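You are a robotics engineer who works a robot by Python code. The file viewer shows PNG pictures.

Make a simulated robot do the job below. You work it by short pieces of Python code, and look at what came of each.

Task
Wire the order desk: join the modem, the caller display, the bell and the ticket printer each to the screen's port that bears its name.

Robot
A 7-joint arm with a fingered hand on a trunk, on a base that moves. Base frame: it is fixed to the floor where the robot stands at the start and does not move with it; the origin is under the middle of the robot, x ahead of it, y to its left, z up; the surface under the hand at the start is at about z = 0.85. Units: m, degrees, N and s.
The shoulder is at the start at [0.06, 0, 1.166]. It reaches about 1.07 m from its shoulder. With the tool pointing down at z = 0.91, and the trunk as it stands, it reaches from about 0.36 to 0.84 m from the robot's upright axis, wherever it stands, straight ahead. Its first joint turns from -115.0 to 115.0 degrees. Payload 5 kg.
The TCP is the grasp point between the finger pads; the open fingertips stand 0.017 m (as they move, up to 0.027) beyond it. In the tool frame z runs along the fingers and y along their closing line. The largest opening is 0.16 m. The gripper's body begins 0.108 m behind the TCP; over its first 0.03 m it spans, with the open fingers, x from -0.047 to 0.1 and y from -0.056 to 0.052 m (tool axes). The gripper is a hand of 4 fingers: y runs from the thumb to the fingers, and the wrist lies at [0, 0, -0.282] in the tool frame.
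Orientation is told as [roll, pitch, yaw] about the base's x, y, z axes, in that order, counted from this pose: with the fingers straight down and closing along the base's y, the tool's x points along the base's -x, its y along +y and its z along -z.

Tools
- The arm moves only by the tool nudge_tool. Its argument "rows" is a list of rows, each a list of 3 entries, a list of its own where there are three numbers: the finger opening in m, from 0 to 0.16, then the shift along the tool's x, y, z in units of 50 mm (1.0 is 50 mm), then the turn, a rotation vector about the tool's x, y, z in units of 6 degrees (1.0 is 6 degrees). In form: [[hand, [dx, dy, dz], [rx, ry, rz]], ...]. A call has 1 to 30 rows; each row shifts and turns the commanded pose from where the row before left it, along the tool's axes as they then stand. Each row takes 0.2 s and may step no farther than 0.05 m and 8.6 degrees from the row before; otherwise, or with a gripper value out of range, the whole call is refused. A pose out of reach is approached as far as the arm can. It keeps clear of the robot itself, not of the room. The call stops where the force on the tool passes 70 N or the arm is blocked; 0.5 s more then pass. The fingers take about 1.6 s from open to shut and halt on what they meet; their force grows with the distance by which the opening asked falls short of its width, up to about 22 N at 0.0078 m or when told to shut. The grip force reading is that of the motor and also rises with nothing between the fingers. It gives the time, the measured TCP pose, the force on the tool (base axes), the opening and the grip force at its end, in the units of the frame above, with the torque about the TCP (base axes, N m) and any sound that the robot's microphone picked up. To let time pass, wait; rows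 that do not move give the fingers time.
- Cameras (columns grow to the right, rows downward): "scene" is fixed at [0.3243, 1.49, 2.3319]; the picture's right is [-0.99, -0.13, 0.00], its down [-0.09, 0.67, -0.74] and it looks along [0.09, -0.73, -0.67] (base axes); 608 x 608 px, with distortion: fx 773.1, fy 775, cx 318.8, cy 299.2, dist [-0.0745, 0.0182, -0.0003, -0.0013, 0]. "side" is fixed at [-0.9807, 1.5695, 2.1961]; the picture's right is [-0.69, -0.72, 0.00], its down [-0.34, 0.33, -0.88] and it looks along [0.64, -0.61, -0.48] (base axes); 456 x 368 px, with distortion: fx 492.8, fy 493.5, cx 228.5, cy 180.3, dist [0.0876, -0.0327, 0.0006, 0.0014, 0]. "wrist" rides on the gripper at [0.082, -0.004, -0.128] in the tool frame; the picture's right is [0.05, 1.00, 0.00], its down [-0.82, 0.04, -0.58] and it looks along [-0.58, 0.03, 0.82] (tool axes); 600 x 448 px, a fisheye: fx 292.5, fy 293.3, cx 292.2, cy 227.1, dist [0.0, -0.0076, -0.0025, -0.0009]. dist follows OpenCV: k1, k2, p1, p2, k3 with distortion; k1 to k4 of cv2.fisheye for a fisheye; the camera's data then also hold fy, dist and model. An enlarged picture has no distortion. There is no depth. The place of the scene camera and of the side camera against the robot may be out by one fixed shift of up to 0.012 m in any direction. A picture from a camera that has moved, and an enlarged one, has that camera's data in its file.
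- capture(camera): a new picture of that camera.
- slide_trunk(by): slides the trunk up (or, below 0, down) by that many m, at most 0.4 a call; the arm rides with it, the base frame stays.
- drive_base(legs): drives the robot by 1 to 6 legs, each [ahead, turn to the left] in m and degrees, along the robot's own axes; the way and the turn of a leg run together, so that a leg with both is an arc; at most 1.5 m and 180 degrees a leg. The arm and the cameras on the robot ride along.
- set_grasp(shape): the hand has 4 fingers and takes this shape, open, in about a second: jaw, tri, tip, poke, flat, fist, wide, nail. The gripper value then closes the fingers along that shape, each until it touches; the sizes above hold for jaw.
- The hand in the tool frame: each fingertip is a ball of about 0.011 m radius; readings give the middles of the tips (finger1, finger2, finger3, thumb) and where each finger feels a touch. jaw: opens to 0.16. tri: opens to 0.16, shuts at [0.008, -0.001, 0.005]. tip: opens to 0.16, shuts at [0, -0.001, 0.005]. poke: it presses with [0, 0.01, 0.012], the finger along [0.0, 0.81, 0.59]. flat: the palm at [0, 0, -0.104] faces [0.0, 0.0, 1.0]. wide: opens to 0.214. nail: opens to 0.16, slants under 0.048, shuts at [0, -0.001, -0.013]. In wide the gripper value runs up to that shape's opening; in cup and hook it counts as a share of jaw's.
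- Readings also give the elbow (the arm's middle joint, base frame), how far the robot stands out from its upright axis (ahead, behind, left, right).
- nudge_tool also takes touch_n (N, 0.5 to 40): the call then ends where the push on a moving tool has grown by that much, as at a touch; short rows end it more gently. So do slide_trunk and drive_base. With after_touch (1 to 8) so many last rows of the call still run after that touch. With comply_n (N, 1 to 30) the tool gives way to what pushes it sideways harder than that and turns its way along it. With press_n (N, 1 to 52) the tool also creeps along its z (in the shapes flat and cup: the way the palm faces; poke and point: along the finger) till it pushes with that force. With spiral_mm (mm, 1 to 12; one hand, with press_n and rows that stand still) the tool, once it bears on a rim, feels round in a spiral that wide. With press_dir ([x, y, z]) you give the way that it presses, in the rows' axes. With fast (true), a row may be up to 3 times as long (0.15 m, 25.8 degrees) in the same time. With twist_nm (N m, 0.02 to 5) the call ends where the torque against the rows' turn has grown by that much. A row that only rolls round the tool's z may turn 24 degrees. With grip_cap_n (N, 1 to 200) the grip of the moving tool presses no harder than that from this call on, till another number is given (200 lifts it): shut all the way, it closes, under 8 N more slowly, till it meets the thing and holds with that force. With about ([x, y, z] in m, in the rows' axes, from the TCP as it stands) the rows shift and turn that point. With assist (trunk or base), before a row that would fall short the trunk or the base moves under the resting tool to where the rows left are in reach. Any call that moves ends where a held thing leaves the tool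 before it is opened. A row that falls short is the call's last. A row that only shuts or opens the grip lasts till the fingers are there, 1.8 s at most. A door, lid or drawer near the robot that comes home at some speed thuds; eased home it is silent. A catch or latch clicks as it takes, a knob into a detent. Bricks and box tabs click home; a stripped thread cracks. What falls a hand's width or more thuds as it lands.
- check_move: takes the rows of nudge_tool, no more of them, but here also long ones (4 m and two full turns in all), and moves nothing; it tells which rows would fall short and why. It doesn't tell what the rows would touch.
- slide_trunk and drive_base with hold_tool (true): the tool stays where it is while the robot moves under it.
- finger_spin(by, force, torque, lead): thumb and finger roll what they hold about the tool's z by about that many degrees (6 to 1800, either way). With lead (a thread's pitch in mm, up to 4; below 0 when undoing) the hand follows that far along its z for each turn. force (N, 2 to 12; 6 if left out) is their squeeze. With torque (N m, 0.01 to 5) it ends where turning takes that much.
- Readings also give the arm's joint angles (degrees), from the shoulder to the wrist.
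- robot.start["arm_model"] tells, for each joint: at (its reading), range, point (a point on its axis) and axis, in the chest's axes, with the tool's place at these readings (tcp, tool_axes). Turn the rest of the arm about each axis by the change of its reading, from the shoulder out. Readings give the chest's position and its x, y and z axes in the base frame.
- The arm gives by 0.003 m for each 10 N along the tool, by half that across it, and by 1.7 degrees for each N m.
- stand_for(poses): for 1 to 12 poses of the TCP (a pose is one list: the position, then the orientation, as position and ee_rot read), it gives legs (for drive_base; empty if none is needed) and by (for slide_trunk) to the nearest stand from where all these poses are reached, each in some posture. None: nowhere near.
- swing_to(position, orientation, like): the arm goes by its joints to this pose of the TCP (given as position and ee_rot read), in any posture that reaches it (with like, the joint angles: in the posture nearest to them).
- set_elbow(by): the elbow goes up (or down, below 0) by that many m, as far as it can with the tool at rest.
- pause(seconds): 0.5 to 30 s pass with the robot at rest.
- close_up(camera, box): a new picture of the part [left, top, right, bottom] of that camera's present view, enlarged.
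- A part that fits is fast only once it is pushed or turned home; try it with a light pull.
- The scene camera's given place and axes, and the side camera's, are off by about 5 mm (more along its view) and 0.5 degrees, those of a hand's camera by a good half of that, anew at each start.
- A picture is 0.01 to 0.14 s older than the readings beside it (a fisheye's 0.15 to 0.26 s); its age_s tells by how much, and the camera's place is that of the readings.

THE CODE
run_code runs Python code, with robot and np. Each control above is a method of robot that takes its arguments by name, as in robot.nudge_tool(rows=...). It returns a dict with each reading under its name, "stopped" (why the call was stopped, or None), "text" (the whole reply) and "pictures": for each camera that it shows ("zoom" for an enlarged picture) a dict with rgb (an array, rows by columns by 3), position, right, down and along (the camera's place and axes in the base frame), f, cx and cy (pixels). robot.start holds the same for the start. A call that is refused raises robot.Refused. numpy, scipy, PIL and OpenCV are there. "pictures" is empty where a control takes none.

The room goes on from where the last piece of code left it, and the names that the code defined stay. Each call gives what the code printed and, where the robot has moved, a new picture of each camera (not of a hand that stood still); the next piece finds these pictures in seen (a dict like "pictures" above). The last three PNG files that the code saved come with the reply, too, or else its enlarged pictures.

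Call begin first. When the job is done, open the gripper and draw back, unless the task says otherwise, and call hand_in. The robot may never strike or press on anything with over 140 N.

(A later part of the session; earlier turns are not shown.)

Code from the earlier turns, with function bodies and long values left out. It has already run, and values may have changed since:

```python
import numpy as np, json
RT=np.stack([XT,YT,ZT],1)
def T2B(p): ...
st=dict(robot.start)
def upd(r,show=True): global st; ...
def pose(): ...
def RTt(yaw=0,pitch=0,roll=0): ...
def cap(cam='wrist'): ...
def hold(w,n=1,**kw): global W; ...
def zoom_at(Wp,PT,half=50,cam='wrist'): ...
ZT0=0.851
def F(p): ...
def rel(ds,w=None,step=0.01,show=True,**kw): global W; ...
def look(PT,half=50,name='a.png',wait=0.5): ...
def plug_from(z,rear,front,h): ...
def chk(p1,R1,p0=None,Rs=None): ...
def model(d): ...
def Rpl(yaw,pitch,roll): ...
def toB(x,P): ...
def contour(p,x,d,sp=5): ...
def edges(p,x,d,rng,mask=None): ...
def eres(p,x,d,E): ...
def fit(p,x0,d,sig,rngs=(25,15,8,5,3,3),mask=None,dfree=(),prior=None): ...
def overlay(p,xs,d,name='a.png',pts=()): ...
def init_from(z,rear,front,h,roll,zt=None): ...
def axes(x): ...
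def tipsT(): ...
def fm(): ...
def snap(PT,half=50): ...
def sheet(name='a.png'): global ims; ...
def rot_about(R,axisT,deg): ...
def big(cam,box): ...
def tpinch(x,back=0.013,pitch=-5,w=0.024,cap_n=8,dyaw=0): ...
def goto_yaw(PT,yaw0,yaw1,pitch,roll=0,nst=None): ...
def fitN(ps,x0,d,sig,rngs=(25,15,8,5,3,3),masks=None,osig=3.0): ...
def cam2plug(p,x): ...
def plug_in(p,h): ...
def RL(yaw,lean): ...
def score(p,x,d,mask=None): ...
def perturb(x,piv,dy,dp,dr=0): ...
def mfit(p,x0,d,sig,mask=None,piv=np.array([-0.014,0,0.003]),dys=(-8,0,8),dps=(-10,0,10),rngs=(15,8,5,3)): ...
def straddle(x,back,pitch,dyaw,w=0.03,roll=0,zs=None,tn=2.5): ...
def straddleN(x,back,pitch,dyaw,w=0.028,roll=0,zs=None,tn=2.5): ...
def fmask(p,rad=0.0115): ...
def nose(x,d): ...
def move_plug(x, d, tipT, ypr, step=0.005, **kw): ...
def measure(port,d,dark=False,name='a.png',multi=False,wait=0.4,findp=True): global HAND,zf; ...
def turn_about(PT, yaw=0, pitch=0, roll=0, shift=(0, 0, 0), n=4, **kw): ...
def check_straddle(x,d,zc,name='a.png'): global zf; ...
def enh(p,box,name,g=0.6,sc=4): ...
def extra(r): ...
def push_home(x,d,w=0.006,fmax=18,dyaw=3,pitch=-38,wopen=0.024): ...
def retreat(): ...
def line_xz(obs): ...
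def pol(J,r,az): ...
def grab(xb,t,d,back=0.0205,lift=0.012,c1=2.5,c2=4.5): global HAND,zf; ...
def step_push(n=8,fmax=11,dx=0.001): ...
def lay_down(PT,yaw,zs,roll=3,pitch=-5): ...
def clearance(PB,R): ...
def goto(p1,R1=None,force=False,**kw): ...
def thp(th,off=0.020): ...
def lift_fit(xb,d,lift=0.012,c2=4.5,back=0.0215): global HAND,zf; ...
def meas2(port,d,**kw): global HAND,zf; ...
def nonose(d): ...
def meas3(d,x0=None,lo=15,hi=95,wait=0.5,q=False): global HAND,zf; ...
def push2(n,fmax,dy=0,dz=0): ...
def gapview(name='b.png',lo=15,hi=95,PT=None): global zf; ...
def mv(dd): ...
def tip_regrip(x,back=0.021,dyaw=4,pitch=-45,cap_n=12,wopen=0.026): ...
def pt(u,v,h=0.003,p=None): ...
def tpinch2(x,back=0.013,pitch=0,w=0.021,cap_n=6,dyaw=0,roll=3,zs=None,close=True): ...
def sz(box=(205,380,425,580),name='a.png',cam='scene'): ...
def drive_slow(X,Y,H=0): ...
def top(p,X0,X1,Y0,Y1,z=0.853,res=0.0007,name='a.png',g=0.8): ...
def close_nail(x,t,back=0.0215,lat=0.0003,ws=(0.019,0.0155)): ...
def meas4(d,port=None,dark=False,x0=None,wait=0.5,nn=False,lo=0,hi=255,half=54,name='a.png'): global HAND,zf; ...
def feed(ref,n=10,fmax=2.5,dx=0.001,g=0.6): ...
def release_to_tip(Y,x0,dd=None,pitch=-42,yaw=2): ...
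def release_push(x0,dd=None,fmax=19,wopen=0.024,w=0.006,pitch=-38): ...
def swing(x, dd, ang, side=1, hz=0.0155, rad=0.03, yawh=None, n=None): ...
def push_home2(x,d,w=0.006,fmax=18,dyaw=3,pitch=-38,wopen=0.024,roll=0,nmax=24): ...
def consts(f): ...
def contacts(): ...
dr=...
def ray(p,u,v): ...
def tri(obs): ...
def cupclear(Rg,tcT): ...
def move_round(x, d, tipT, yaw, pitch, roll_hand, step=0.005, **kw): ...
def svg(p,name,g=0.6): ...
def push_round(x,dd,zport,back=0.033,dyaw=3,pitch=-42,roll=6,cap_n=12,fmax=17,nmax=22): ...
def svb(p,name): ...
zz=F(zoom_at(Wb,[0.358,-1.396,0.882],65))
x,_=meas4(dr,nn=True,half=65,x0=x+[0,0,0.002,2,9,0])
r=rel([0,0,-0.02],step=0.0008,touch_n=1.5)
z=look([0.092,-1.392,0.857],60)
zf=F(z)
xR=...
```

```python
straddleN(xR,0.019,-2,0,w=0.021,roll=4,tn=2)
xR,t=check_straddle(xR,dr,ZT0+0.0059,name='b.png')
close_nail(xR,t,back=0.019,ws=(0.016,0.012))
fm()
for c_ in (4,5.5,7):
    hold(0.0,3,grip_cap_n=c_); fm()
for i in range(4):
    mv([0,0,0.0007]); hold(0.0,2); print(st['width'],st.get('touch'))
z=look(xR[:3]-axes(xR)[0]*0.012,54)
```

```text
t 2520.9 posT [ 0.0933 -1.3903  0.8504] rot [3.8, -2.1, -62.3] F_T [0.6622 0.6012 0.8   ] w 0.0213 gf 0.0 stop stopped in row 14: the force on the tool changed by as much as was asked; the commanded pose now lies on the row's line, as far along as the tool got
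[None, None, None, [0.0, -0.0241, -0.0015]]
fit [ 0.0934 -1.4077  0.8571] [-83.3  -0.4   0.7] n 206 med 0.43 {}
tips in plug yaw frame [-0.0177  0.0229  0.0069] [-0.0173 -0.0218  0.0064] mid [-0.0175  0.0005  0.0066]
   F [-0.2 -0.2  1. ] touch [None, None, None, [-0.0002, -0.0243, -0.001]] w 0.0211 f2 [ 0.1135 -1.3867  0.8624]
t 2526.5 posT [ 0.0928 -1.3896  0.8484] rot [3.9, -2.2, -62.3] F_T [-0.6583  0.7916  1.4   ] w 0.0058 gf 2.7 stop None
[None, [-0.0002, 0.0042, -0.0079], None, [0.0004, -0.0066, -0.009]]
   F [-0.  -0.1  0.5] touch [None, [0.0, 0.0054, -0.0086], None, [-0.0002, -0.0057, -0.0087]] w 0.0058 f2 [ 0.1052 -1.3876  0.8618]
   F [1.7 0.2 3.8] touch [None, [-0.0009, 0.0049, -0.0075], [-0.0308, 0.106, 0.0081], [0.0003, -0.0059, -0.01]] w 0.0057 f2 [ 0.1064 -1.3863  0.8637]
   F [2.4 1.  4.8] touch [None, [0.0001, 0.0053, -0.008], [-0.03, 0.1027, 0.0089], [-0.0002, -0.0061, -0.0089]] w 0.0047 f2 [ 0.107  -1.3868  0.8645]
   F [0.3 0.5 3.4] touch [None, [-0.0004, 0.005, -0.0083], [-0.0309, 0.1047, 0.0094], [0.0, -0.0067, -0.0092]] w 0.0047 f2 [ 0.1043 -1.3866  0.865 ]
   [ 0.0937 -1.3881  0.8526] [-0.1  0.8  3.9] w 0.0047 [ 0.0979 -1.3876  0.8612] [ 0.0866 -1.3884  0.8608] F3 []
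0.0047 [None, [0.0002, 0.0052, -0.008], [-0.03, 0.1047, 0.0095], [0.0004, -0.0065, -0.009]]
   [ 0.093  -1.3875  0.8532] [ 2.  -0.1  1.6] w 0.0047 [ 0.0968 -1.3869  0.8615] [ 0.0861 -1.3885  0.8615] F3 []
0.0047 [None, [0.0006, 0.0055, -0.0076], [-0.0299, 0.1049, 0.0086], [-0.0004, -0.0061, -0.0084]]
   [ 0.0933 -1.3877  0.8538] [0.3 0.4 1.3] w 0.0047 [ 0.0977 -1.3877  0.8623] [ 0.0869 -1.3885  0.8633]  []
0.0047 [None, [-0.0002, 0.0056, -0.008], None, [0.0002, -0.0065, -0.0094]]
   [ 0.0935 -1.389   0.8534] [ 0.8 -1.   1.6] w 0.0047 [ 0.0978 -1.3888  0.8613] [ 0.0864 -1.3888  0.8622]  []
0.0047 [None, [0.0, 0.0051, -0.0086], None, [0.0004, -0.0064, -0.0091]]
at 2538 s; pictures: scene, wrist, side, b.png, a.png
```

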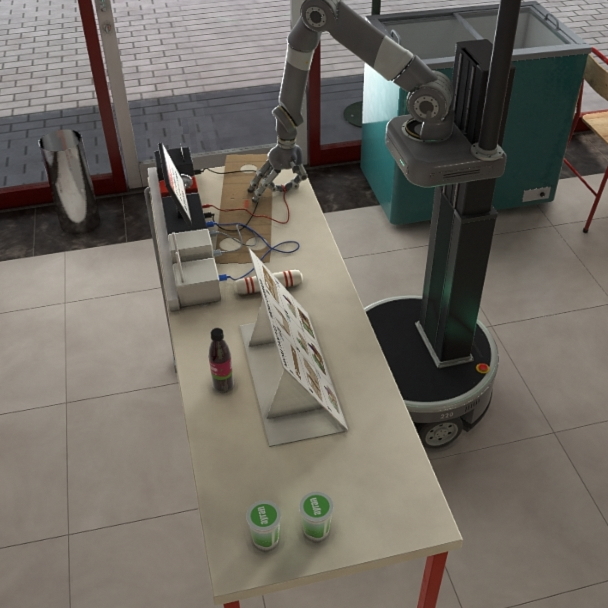

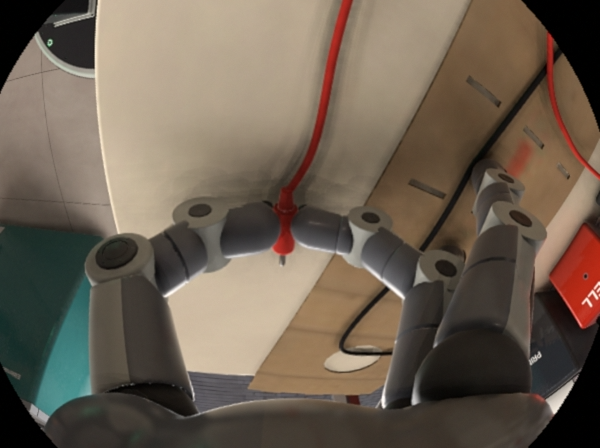

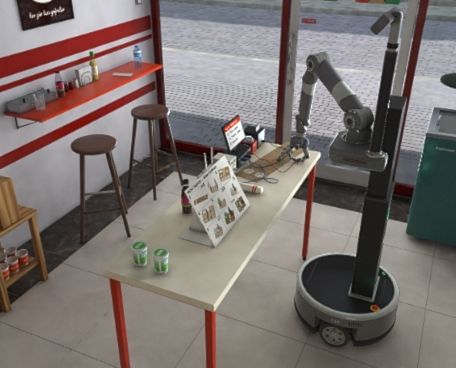

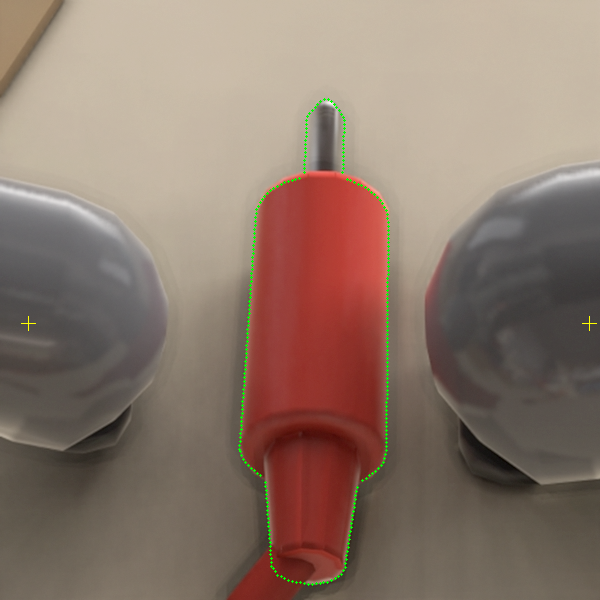

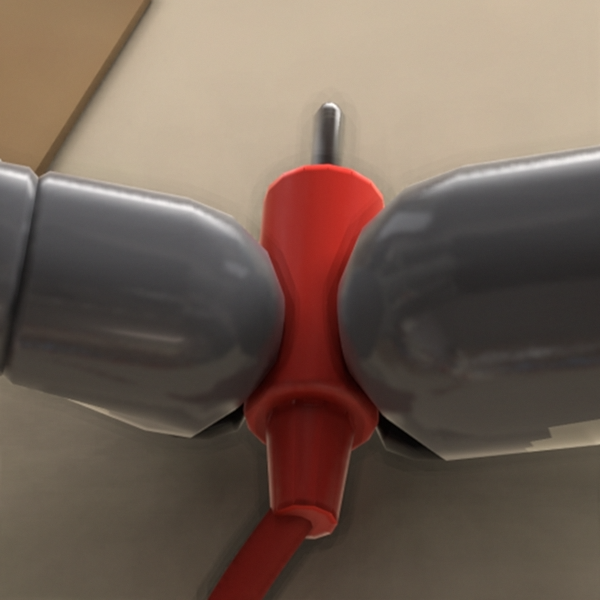

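```python
x2=lift_fit(np.r_[xR[:2],xR[2]+0.001,xR[3:]],dr,back=0.019,c2=7); print(st['fingertips'])
hold(0.0,3,grip_cap_n=5); fm(); print(st['fingertips'])
```

```text
t 2539.2 posT [ 0.0914 -1.3889  0.8652] rot [3.8, -1.9, -62.3] F_T [-0.8487 -0.5289  0.1   ] w 0.0047 gf 5.1 stop None
[None, [0.0004, 0.0041, -0.0083], None, [-0.0005, -0.0061, -0.0083]] 0.0047
  score 91.7 [ 0.0943 -1.4105  0.8675] [-83.8   3.1  -3. ]
  score 90.3 [ 0.0943 -1.4104  0.8676] [-83.8   3.1  -3.1]
  score 85.7 [ 0.0938 -1.4083  0.8702] [-83.9   1.1 -10.3]
[[-0.0524  0.1056  0.0065]
 [-0.0228  0.0106  0.0096]
 [ 0.0078  0.105   0.0124]
 [-0.0231 -0.0174  0.0089]] [  3.8  -1.9 -83.5]
[[0.0298, 0.1064, -0.0002], [0.0, 0.0121, -0.0119], [-0.0307, 0.1058, -0.0009], [0.0004, -0.0158, -0.0145]]
   F [ 0.2 -0.1 -1.2] touch [None, [0.0002, 0.0034, -0.0073], None, [-0.0004, -0.0068, -0.0098]] w 0.0047 f2 [ 0.1029 -1.3873  0.8778]
[[0.03, 0.1015, 0.0019], [0.0, 0.0121, -0.0119], [-0.0299, 0.1002, 0.001], [0.0004, -0.0158, -0.0145]]
at 2542 s; pictures: scene, wrist, side, a.png
```

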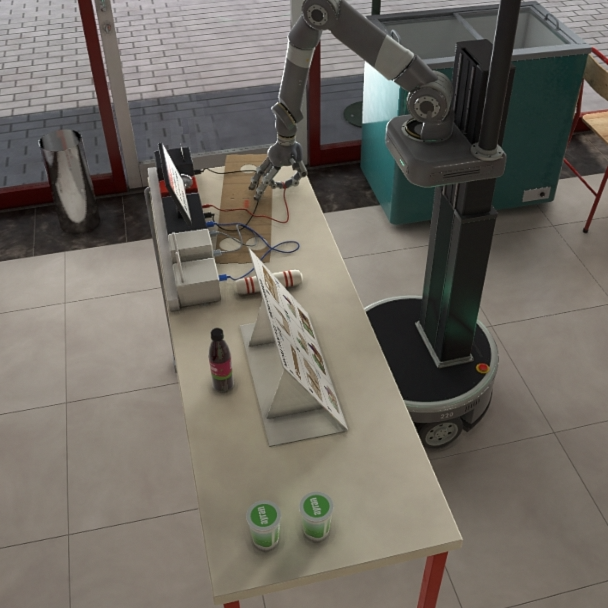

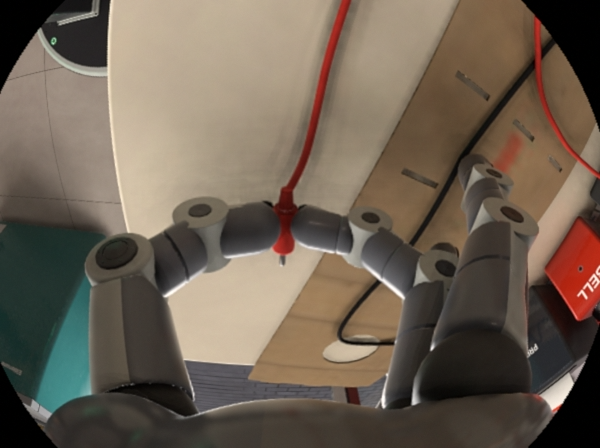

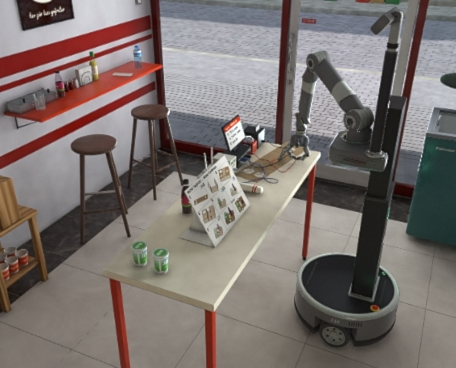

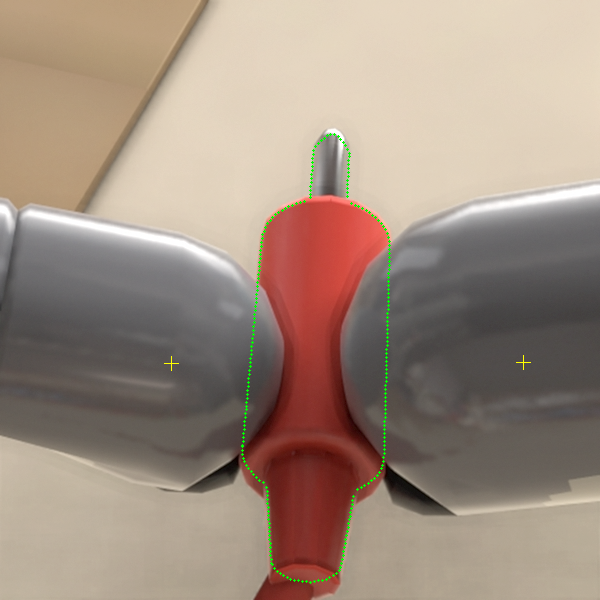

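```python
goto(T2B([0.115,-1.40,0.92]),RTt(-70,-2,4),step=0.01,astep=4,show=False)
goto(T2B([0.19,-1.41,0.96]),RTt(-35,-2,8),step=0.01,astep=4,show=False)
goto(T2B([0.28,-1.398,0.94]),RTt(0,-2,30),step=0.01,astep=4)
x,_=meas4(dr,name='b.png')
goto(T2B([0.315,-1.396,0.90]),RTt(0,-2,34),step=0.006,astep=3,force=True,touch_n=3)
x,_=meas4(dr,name='c.png')
xx=x.copy()
e=np.array([0.361,-1.3988,0.8908])-nose(x,dr); r=rel(e,step=0.004,touch_n=3)
x,_=meas4(dr,name='c.png'); print(tipsT(),st['width'])
Wb=cap(); zp1=F(zoom_at(Wb,[0.374,-1.399,0.892],40)); svb(zp1,'a.png')
```

```text
t 2548.8 posT [ 0.2816 -1.3984  0.9391] rot [30.4, -1.7, 21.5] F_T [-0.2017 -0.2435 -0.4   ] w 0.0047 gf 4.8 stop None
plug [ 0.3015 -1.4007  0.9438] [-1.1 -2.7 23.6] nose [ 0.3148 -1.4009  0.9444] f3 0.3183 hand [30.3 -1.9  0.1] pads [-20.2   9.3 -20.3   8.6]
t 2551.9 posT [ 0.3143 -1.3965  0.9004] rot [33.9, -2.4, 21.4] F_T [-0.7933  1.273   0.1   ] w 0.0047 gf 5.2 stop None
plug [ 0.3353 -1.4006  0.9047] [ 0.8 -0.2 25.6] nose [ 0.3486 -1.4004  0.9047] f3 0.3504 hand [33.9 -2.4  0.1] pads [-21.6   8.  -21.8   6.5]
t 2553.8 posT [ 0.3262 -1.3935  0.8863] rot [33.9, -2.4, 21.4] F_T [ 0.2379  0.3368 -0.8   ] w 0.0047 gf 5.2 stop None
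plug [ 0.3469 -1.3976  0.8916] [ 1.1  0.1 23.3] nose [ 0.3602 -1.3973  0.8916] f3 0.365 hand [33.9 -2.4  0.1] pads [-18.8   9.  -19.    6.4]
[[ 0.2963 -1.3095  0.9413]
 [ 0.3281 -1.3914  0.9042]
 [ 0.3555 -1.31    0.9436]
 [ 0.3283 -1.416   0.8908]] 0.0047
at 2554 s; pictures: scene, wrist, side, b.png, c.png, a.png
```

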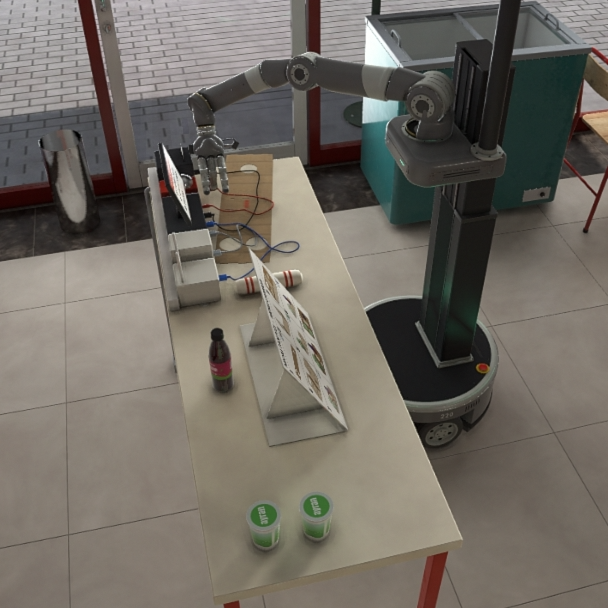

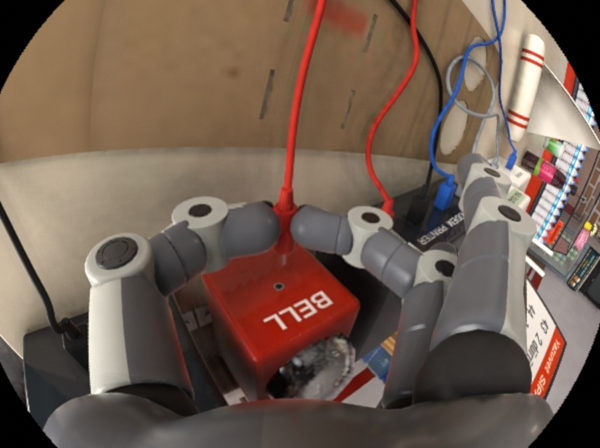

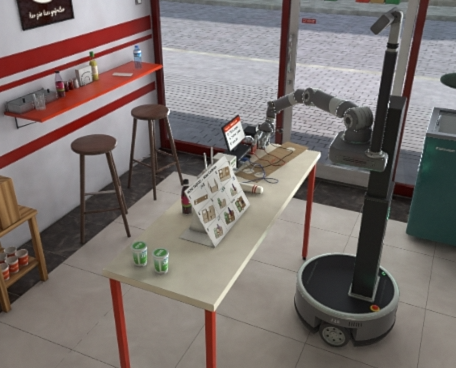

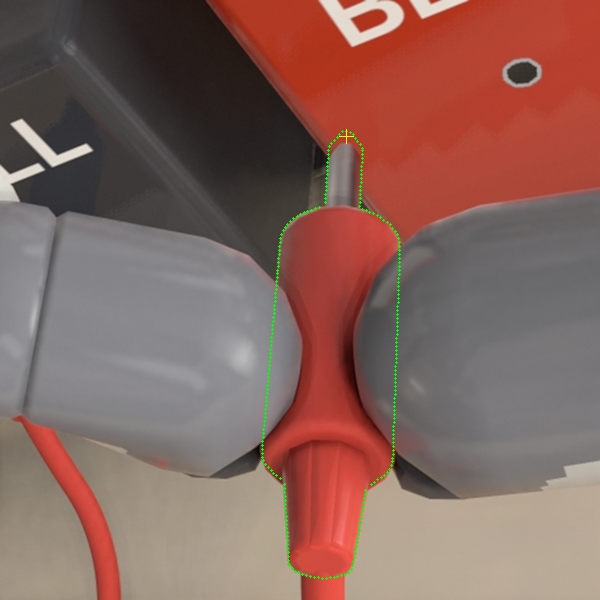

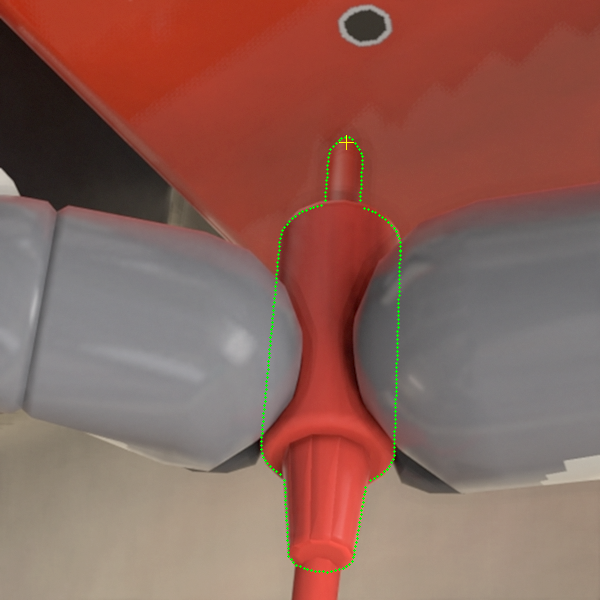

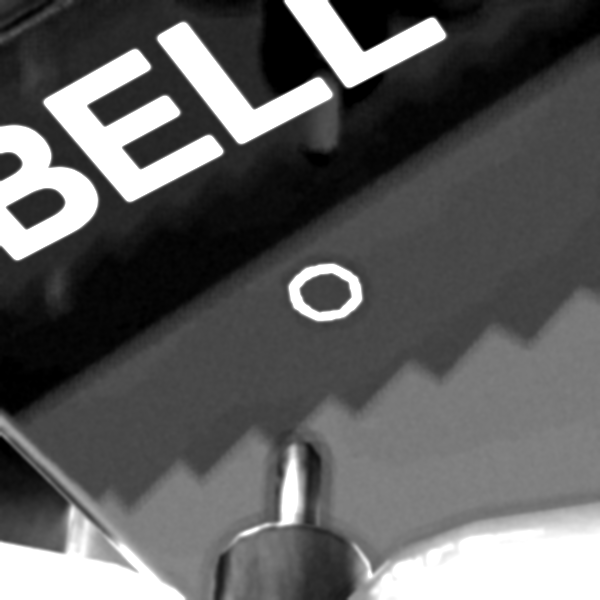

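```python
mv([0.004,-0.0011,-0.0007])
for i in range(3): f=mv([0.003,0,0])
Wb=cap(); zp1=F(zoom_at(Wb,[0.375,-1.399,0.891],25)); svg(zp1,'a.png',0.8); print(tipsT())
```

```text
[ 0.3308 -1.3956  0.887 ] [ 0.8 -0.3 -1. ] w 0.0047 [ 0.3312 -1.3967  0.8958] [ 0.3309 -1.4056  0.8916]  []
   [ 0.3353 -1.3971  0.8861] [-0.2 -0.2 -0.4] w 0.0047 [ 0.3358 -1.3978  0.8948] [ 0.3356 -1.4072  0.8908]  []
   [ 0.3387 -1.3955  0.8861] [-0.4 -0.   0.5] w 0.0047 [ 0.3385 -1.3966  0.8954] [ 0.3385 -1.4053  0.8903]  []
   [ 0.3409 -1.3961  0.8856] [-0.4 -0.4  0. ] w 0.0047 [ 0.3406 -1.3975  0.8945] [ 0.3411 -1.4058  0.8901]  []
[[ 0.3086 -1.3107  0.9392]
 [ 0.3402 -1.3926  0.9022]
 [ 0.3678 -1.3112  0.9414]
 [ 0.3404 -1.4173  0.8888]]
at 2559 s; pictures: scene, wrist, side, a.png
```

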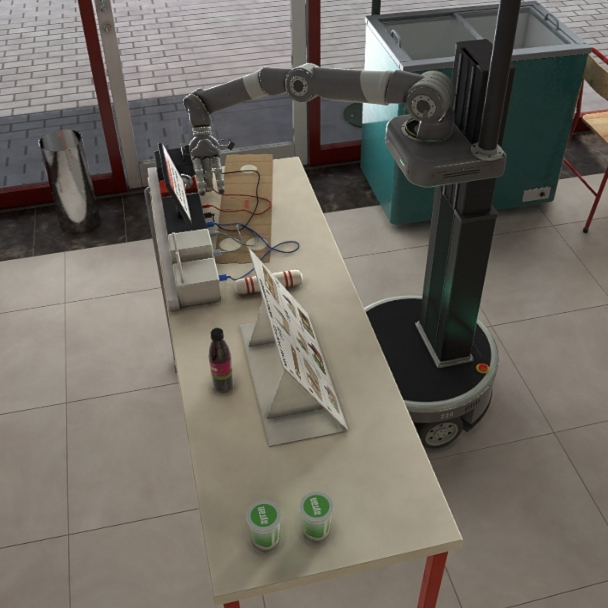

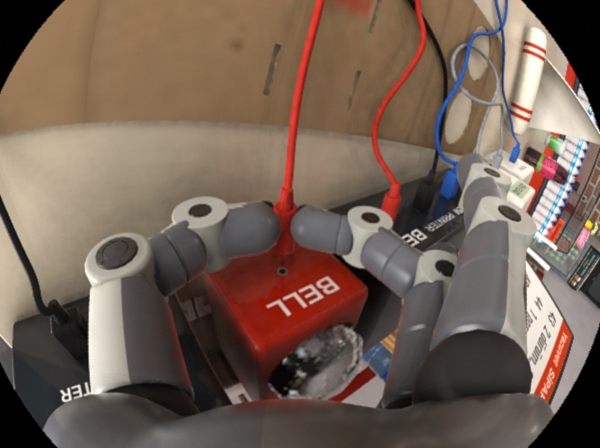

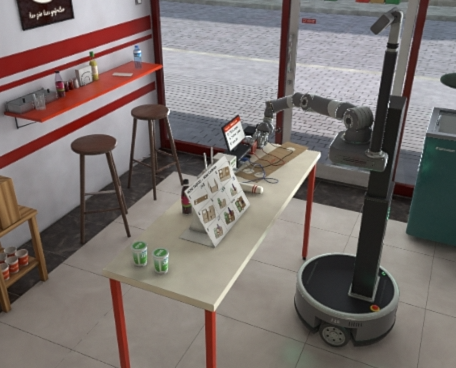

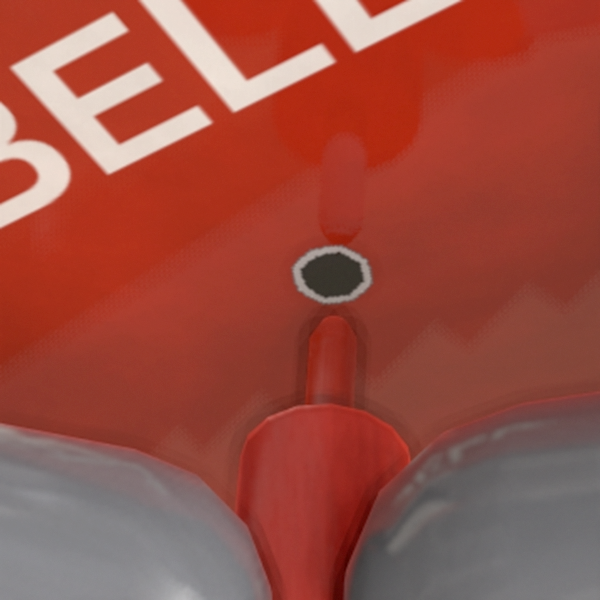

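```python
mv([0.002,0.0001,0.0006])
Wb=cap(); svg(zoom_at(Wb,[0.375,-1.399,0.891],25),'a.png',0.8)
```

```text
[ 0.3422 -1.3948  0.8866] [ 0.2  0.2 -1. ] w 0.0047 [ 0.3416 -1.3956  0.8952] [ 0.3425 -1.4054  0.8912]  []
at 2561 s; pictures: scene, wrist, side, a.png
```

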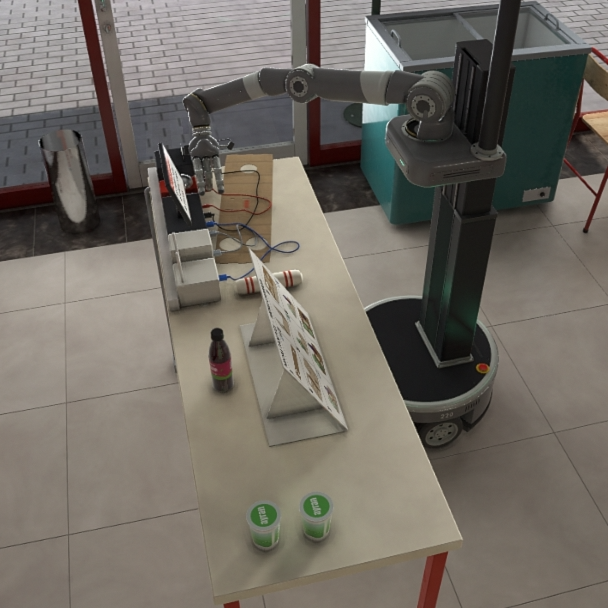

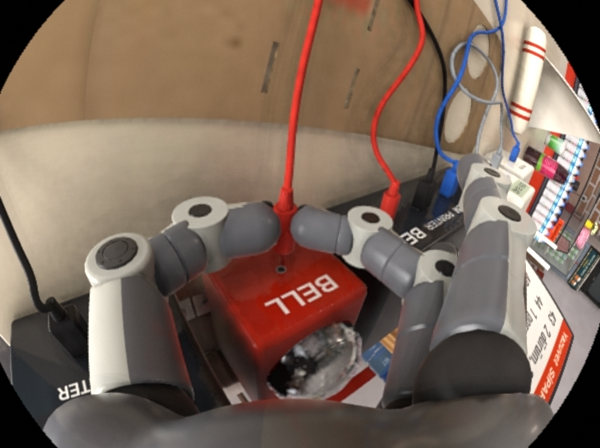

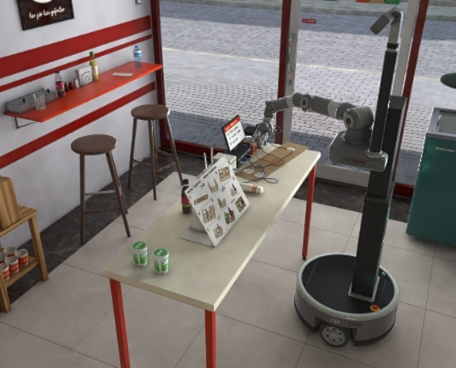

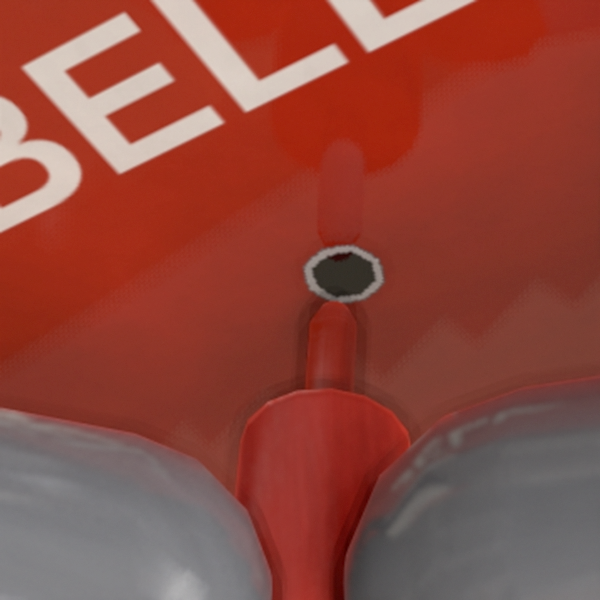

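```python
mv([0.001,-0.0007,0.0002])
Wb=cap(); svg(zoom_at(Wb,[0.375,-1.399,0.891],25),'b.png',0.8)
for i in range(8):
    f=mv([0.001,0,0])
    if f[0]<-2.2 or contacts()[2] is not None or abs(st['width']-0.0047)>0.0004: break
Wb=cap(); svg(zoom_at(Wb,[0.364,-1.399,0.891],50),'a.png',0.8); print(tipsT())
```

```text
[ 0.3438 -1.3951  0.8844] [-0.3 -0.1  0.4] w 0.0047 [ 0.3435 -1.3964  0.8929] [ 0.3428 -1.4056  0.8881]  []
   [ 0.3441 -1.3955  0.886 ] [-1.1 -0.2  0.3] w 0.0047 [ 0.3436 -1.3967  0.8947] [ 0.3444 -1.4052  0.8905]  []
   [ 0.3457 -1.3961  0.8869] [ 0.6 -0.  -0.8] w 0.0047 [ 0.3459 -1.3968  0.8952] [ 0.3456 -1.4059  0.8911]  []
   [ 0.3458 -1.3967  0.8866] [0.3 0.5 0. ] w 0.0047 [ 0.3453 -1.3976  0.8952] [ 0.3455 -1.4064  0.8909]  []
   [ 0.348  -1.396   0.8863] [0.5 0.1 0.5] w 0.0047 [ 0.3481 -1.3977  0.8948] [ 0.3476 -1.4051  0.8916]  []
   [ 0.3473 -1.3969  0.8856] [-0.6  0.6 -1.1] w 0.0047 [ 0.3482 -1.3976  0.8935] [ 0.3496 -1.4067  0.8881]  []
   [ 0.3492 -1.3967  0.8858] [-2.   0.9 -0.1] w 0.0047 [ 0.35   -1.3962  0.8934] [ 0.3509 -1.4057  0.8889]  []
   [ 0.3498 -1.3966  0.8861] [-0.7  0.3  0.3] w 0.0046 [ 0.3498 -1.3962  0.8929] [ 0.3527 -1.4043  0.8872]  []
   [ 0.3508 -1.3954  0.8865] [-2.6 -0.9 -0.3] w 0.0042 [ 0.35   -1.3954  0.893 ] [ 0.3537 -1.4034  0.889 ]  []
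[[ 0.3185 -1.3103  0.9404]
 [ 0.3502 -1.392   0.9031]
 [ 0.379  -1.3106  0.9423]
 [ 0.3503 -1.4166  0.8897]]
at 2570 s; pictures: scene, wrist, side, b.png, a.png
```

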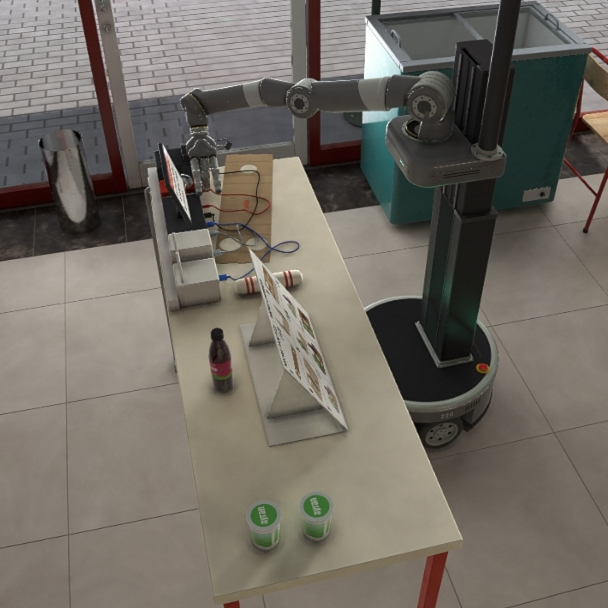

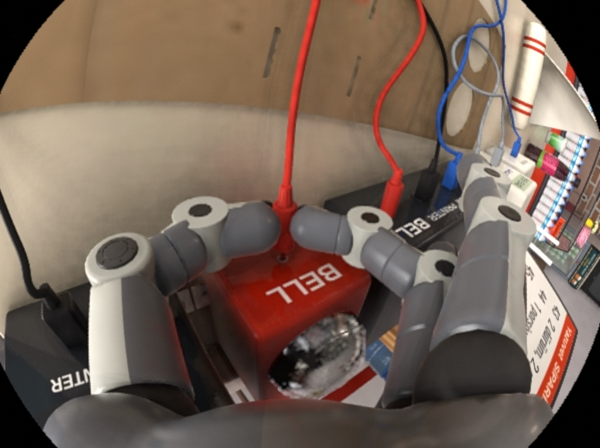

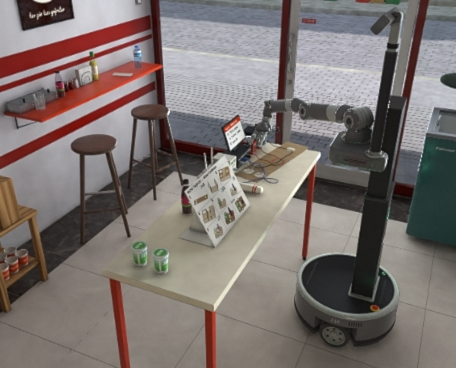

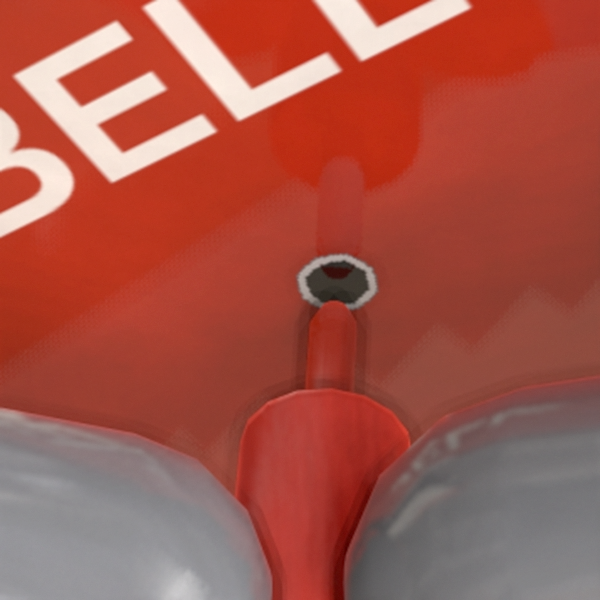

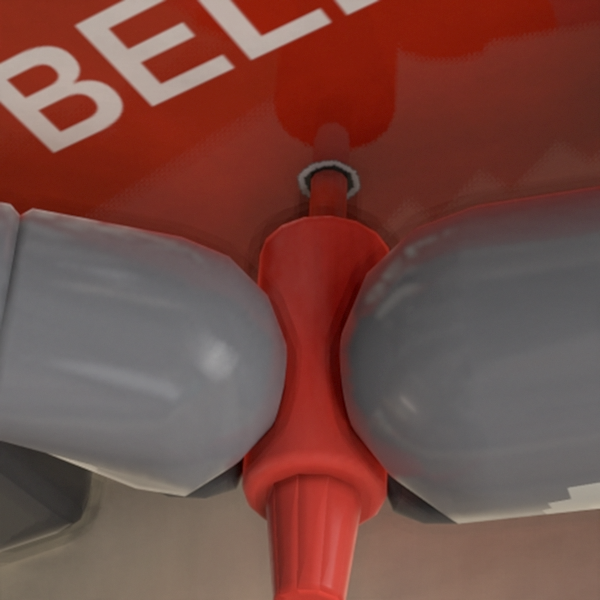

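```python
for i in range(2):
    f=mv([0.001,0,0])
    if f[0]<-4.5 or contacts()[2] is not None: break
Wb=cap(); svg(zoom_at(Wb,[0.364,-1.399,0.891],50),'a.png',0.8); print(tipsT())
x,_=meas4(dr,nn=True,half=60,name='b.png',wait=0)
```

```text
[ 0.3524 -1.3955  0.8876] [-2.6 -1.1 -0.1] w 0.0043 [ 0.3482 -1.3941  0.8934] [ 0.3565 -1.4028  0.8878]  []
   [ 0.3524 -1.3954  0.8876] [-3.4 -1.3 -0.3] w 0.0043 [ 0.3485 -1.3933  0.8937] [ 0.3558 -1.4022  0.888 ]  []
[[ 0.3204 -1.3101  0.9414]
 [ 0.3518 -1.392   0.9042]
 [ 0.3808 -1.3106  0.9432]
 [ 0.3523 -1.4149  0.8895]]
plug [ 0.3704 -1.4009  0.8924] [-5.4 -6.4 23.3] nose [ 0.3836 -1.4022  0.8938] f3 0.3903 hand [33.9 -2.2  0. ] pads [-18.   10.  -17.    5.3]
at 2571 s; pictures: scene, wrist, side, a.png, b.png
```

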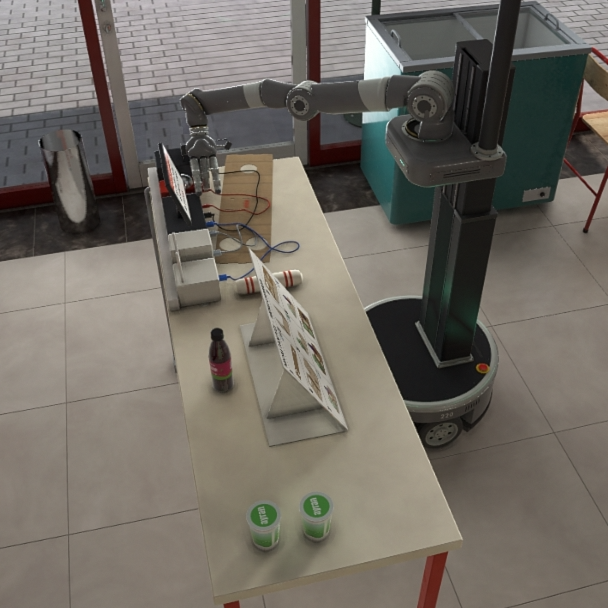

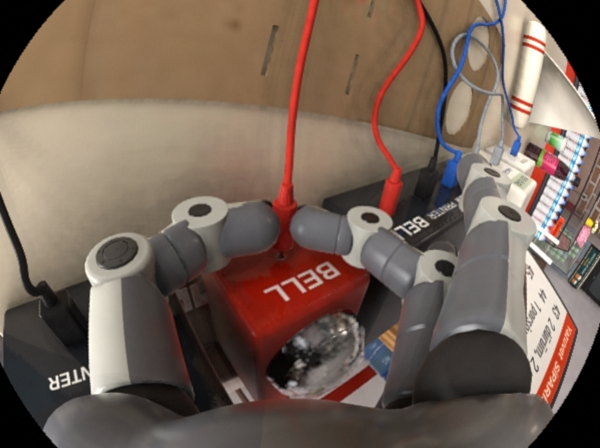

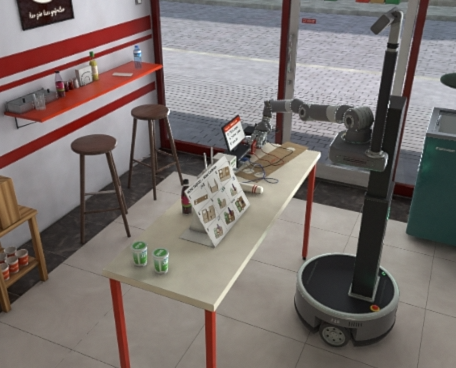

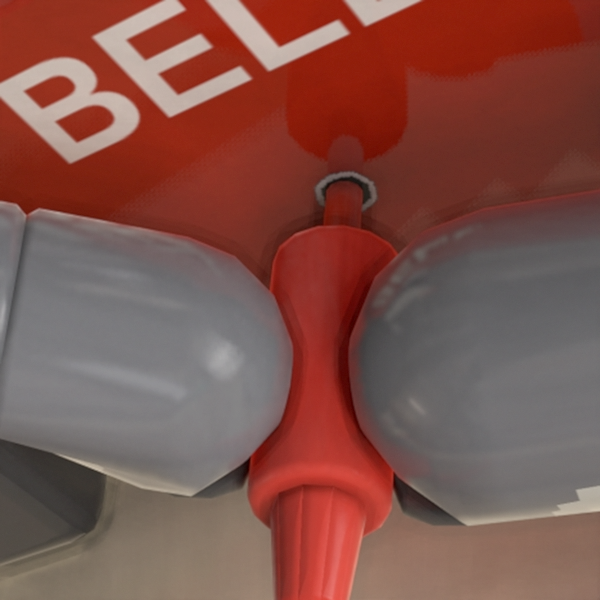

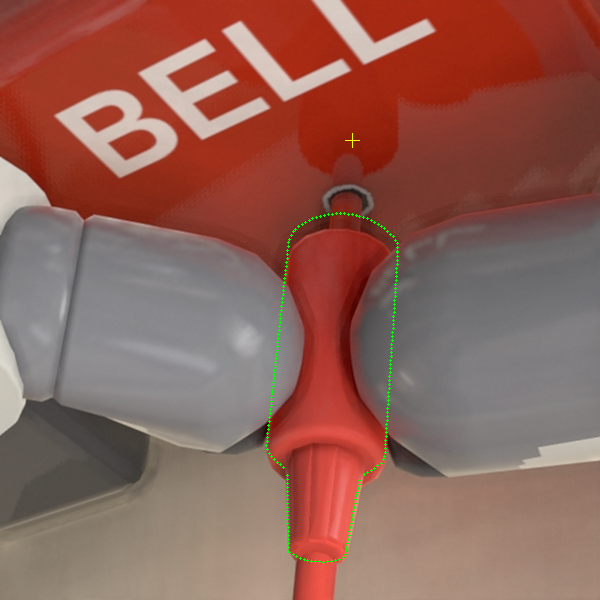

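```python
hold(0.011,2,grip_cap_n=200); fm(); hold(0.022,2)
Wb=cap(); svg(zoom_at(Wb,[0.360,-1.399,0.891],60),'b.png',0.8)
up=RT.T@(-pose()[1][:,2]); rel(up*0.022+[-0.014,0,0],step=0.008,show=False)
rel([-0.02,0.008,0.022],step=0.012,show=False)
goto(T2B([0.305,-1.40,0.96]),RTt(2,-42,0),step=0.02,astep=7)
upd(robot.set_grasp(shape='tip'),False); W=0.16; hold(0.024,3)
goto(T2B([0.338,-1.399,0.918]),RTt(2,-42,0),step=0.02)
x,_=meas4(dr,nn=True,x0=[0.368,-1.399,0.8905,0,-4,0])
```

```text
F [-0.3  0.8  1.7] touch None w 0.0101 f2 [ 0.3513 -1.3867  0.9057]
t 2579.3 posT [ 0.3051 -1.4003  0.9604] rot [0.2, -41.9, 23.1] F_T [-0.995   1.0295 -0.6   ] w 0.0198 gf 0.2 stop None
t 2585.0 posT [ 0.338  -1.4009  0.9158] rot [-0.4, -42.1, 23.0] F_T [-0.938   0.9001  0.3   ] w 0.0248 gf 0.1 stop None
plug [ 0.3679 -1.3992  0.8907] [-3.3 -1.8  0.5] nose [ 0.3811 -1.4     0.8911] f3 0.3563 hand [ -0.3 -42.    1.9] pads [-26.9  21.6 -24.4  23.5]
at 2586 s; pictures: scene, wrist, side, b.png, a.png
```

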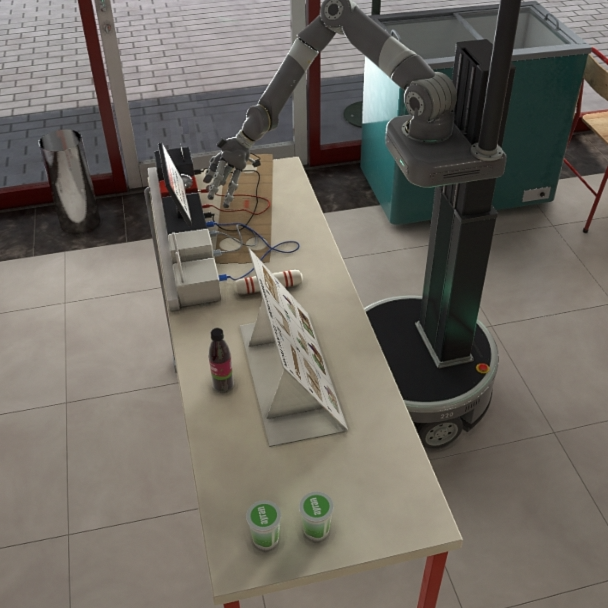

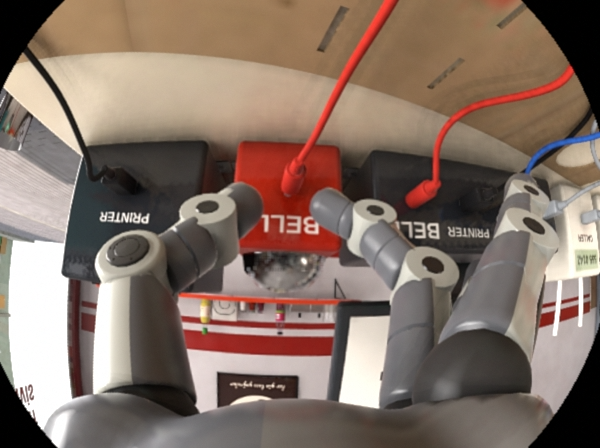

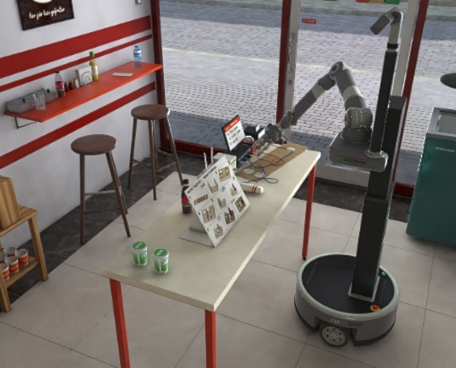

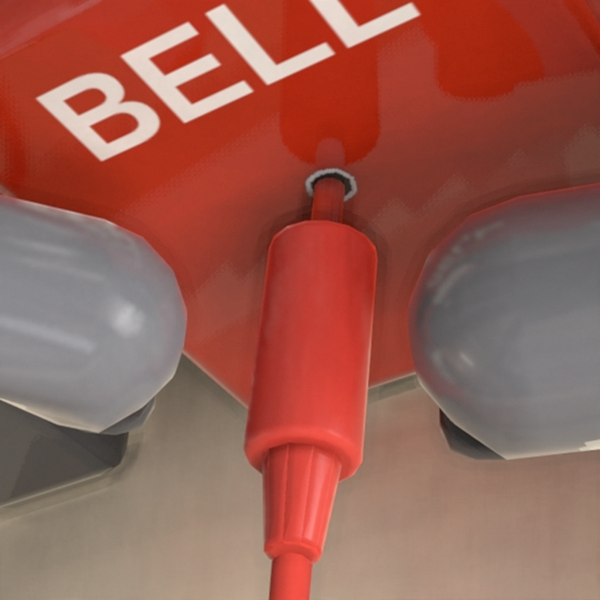

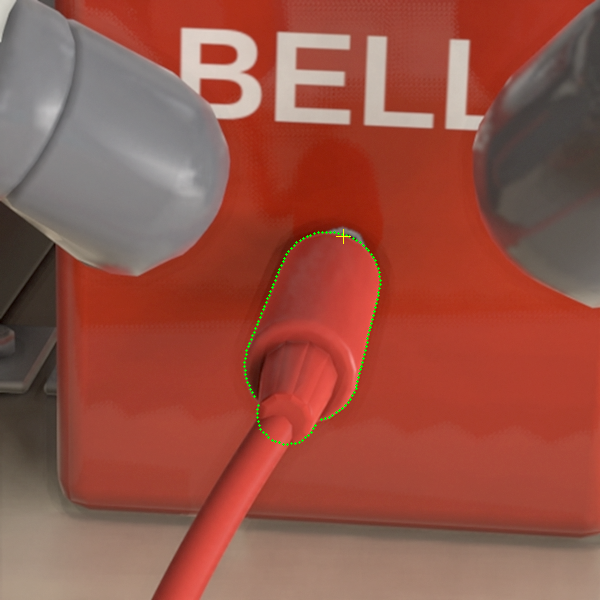

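```python
push_round(x,dr,0.891,roll=10)
tp=tipsT(); m=(tp[1]+tp[3])/2; print(m)
mv([0.0005,float(np.clip(-1.400-m[1],-0.003,0.003)),0])
Wb=cap(); svg(zoom_at(Wb,[0.355,-1.399,0.891],50),'a.png',0.8); print(tipsT())
```

```text
t 2588.3 posT [ 0.3303 -1.3971  0.8933] rot [9.9, -41.8, 24.7] F_T [ 0.725  -0.0667 -0.5   ] w 0.0194 gf 0.1 stop None
None
err [0.0011 0.0002 0.0003]
   F [-0.7 -1.8  0.3] touch [None, [0.0004, 0.0033, 0.0071], None, [-0.0049, -0.0072, 0.009]] w 0.0012 f2 [ 0.3337 -1.3855  0.8908]
   F [-1.3 -1.2 -0.2] touch [None, [0.001, 0.0036, 0.0068], None, [-0.0029, -0.0061, 0.009]] w 0.0012 f2 [ 0.3327 -1.3871  0.8917]
   [ 0.3322 -1.3971  0.8951] [-1.  -0.9  0.1] w 0.0011 [ 0.3353 -1.3925  0.8895] [ 0.3408 -1.4015  0.8899]  []
[ 0.3349 -1.3975  0.8911]
   [ 0.3323 -1.401   0.8953] [-2.6 -0.8  0.1] w 0.0 [ 0.3352 -1.3971  0.8899] [ 0.34   -1.4037  0.8899]  []
[[ 0.2954 -1.3082  0.8845]
 [ 0.3348 -1.3888  0.891 ]
 [ 0.3412 -1.3062  0.9249]
 [ 0.3371 -1.4135  0.8914]]
at 2596 s; pictures: scene, wrist, side, a.png
```

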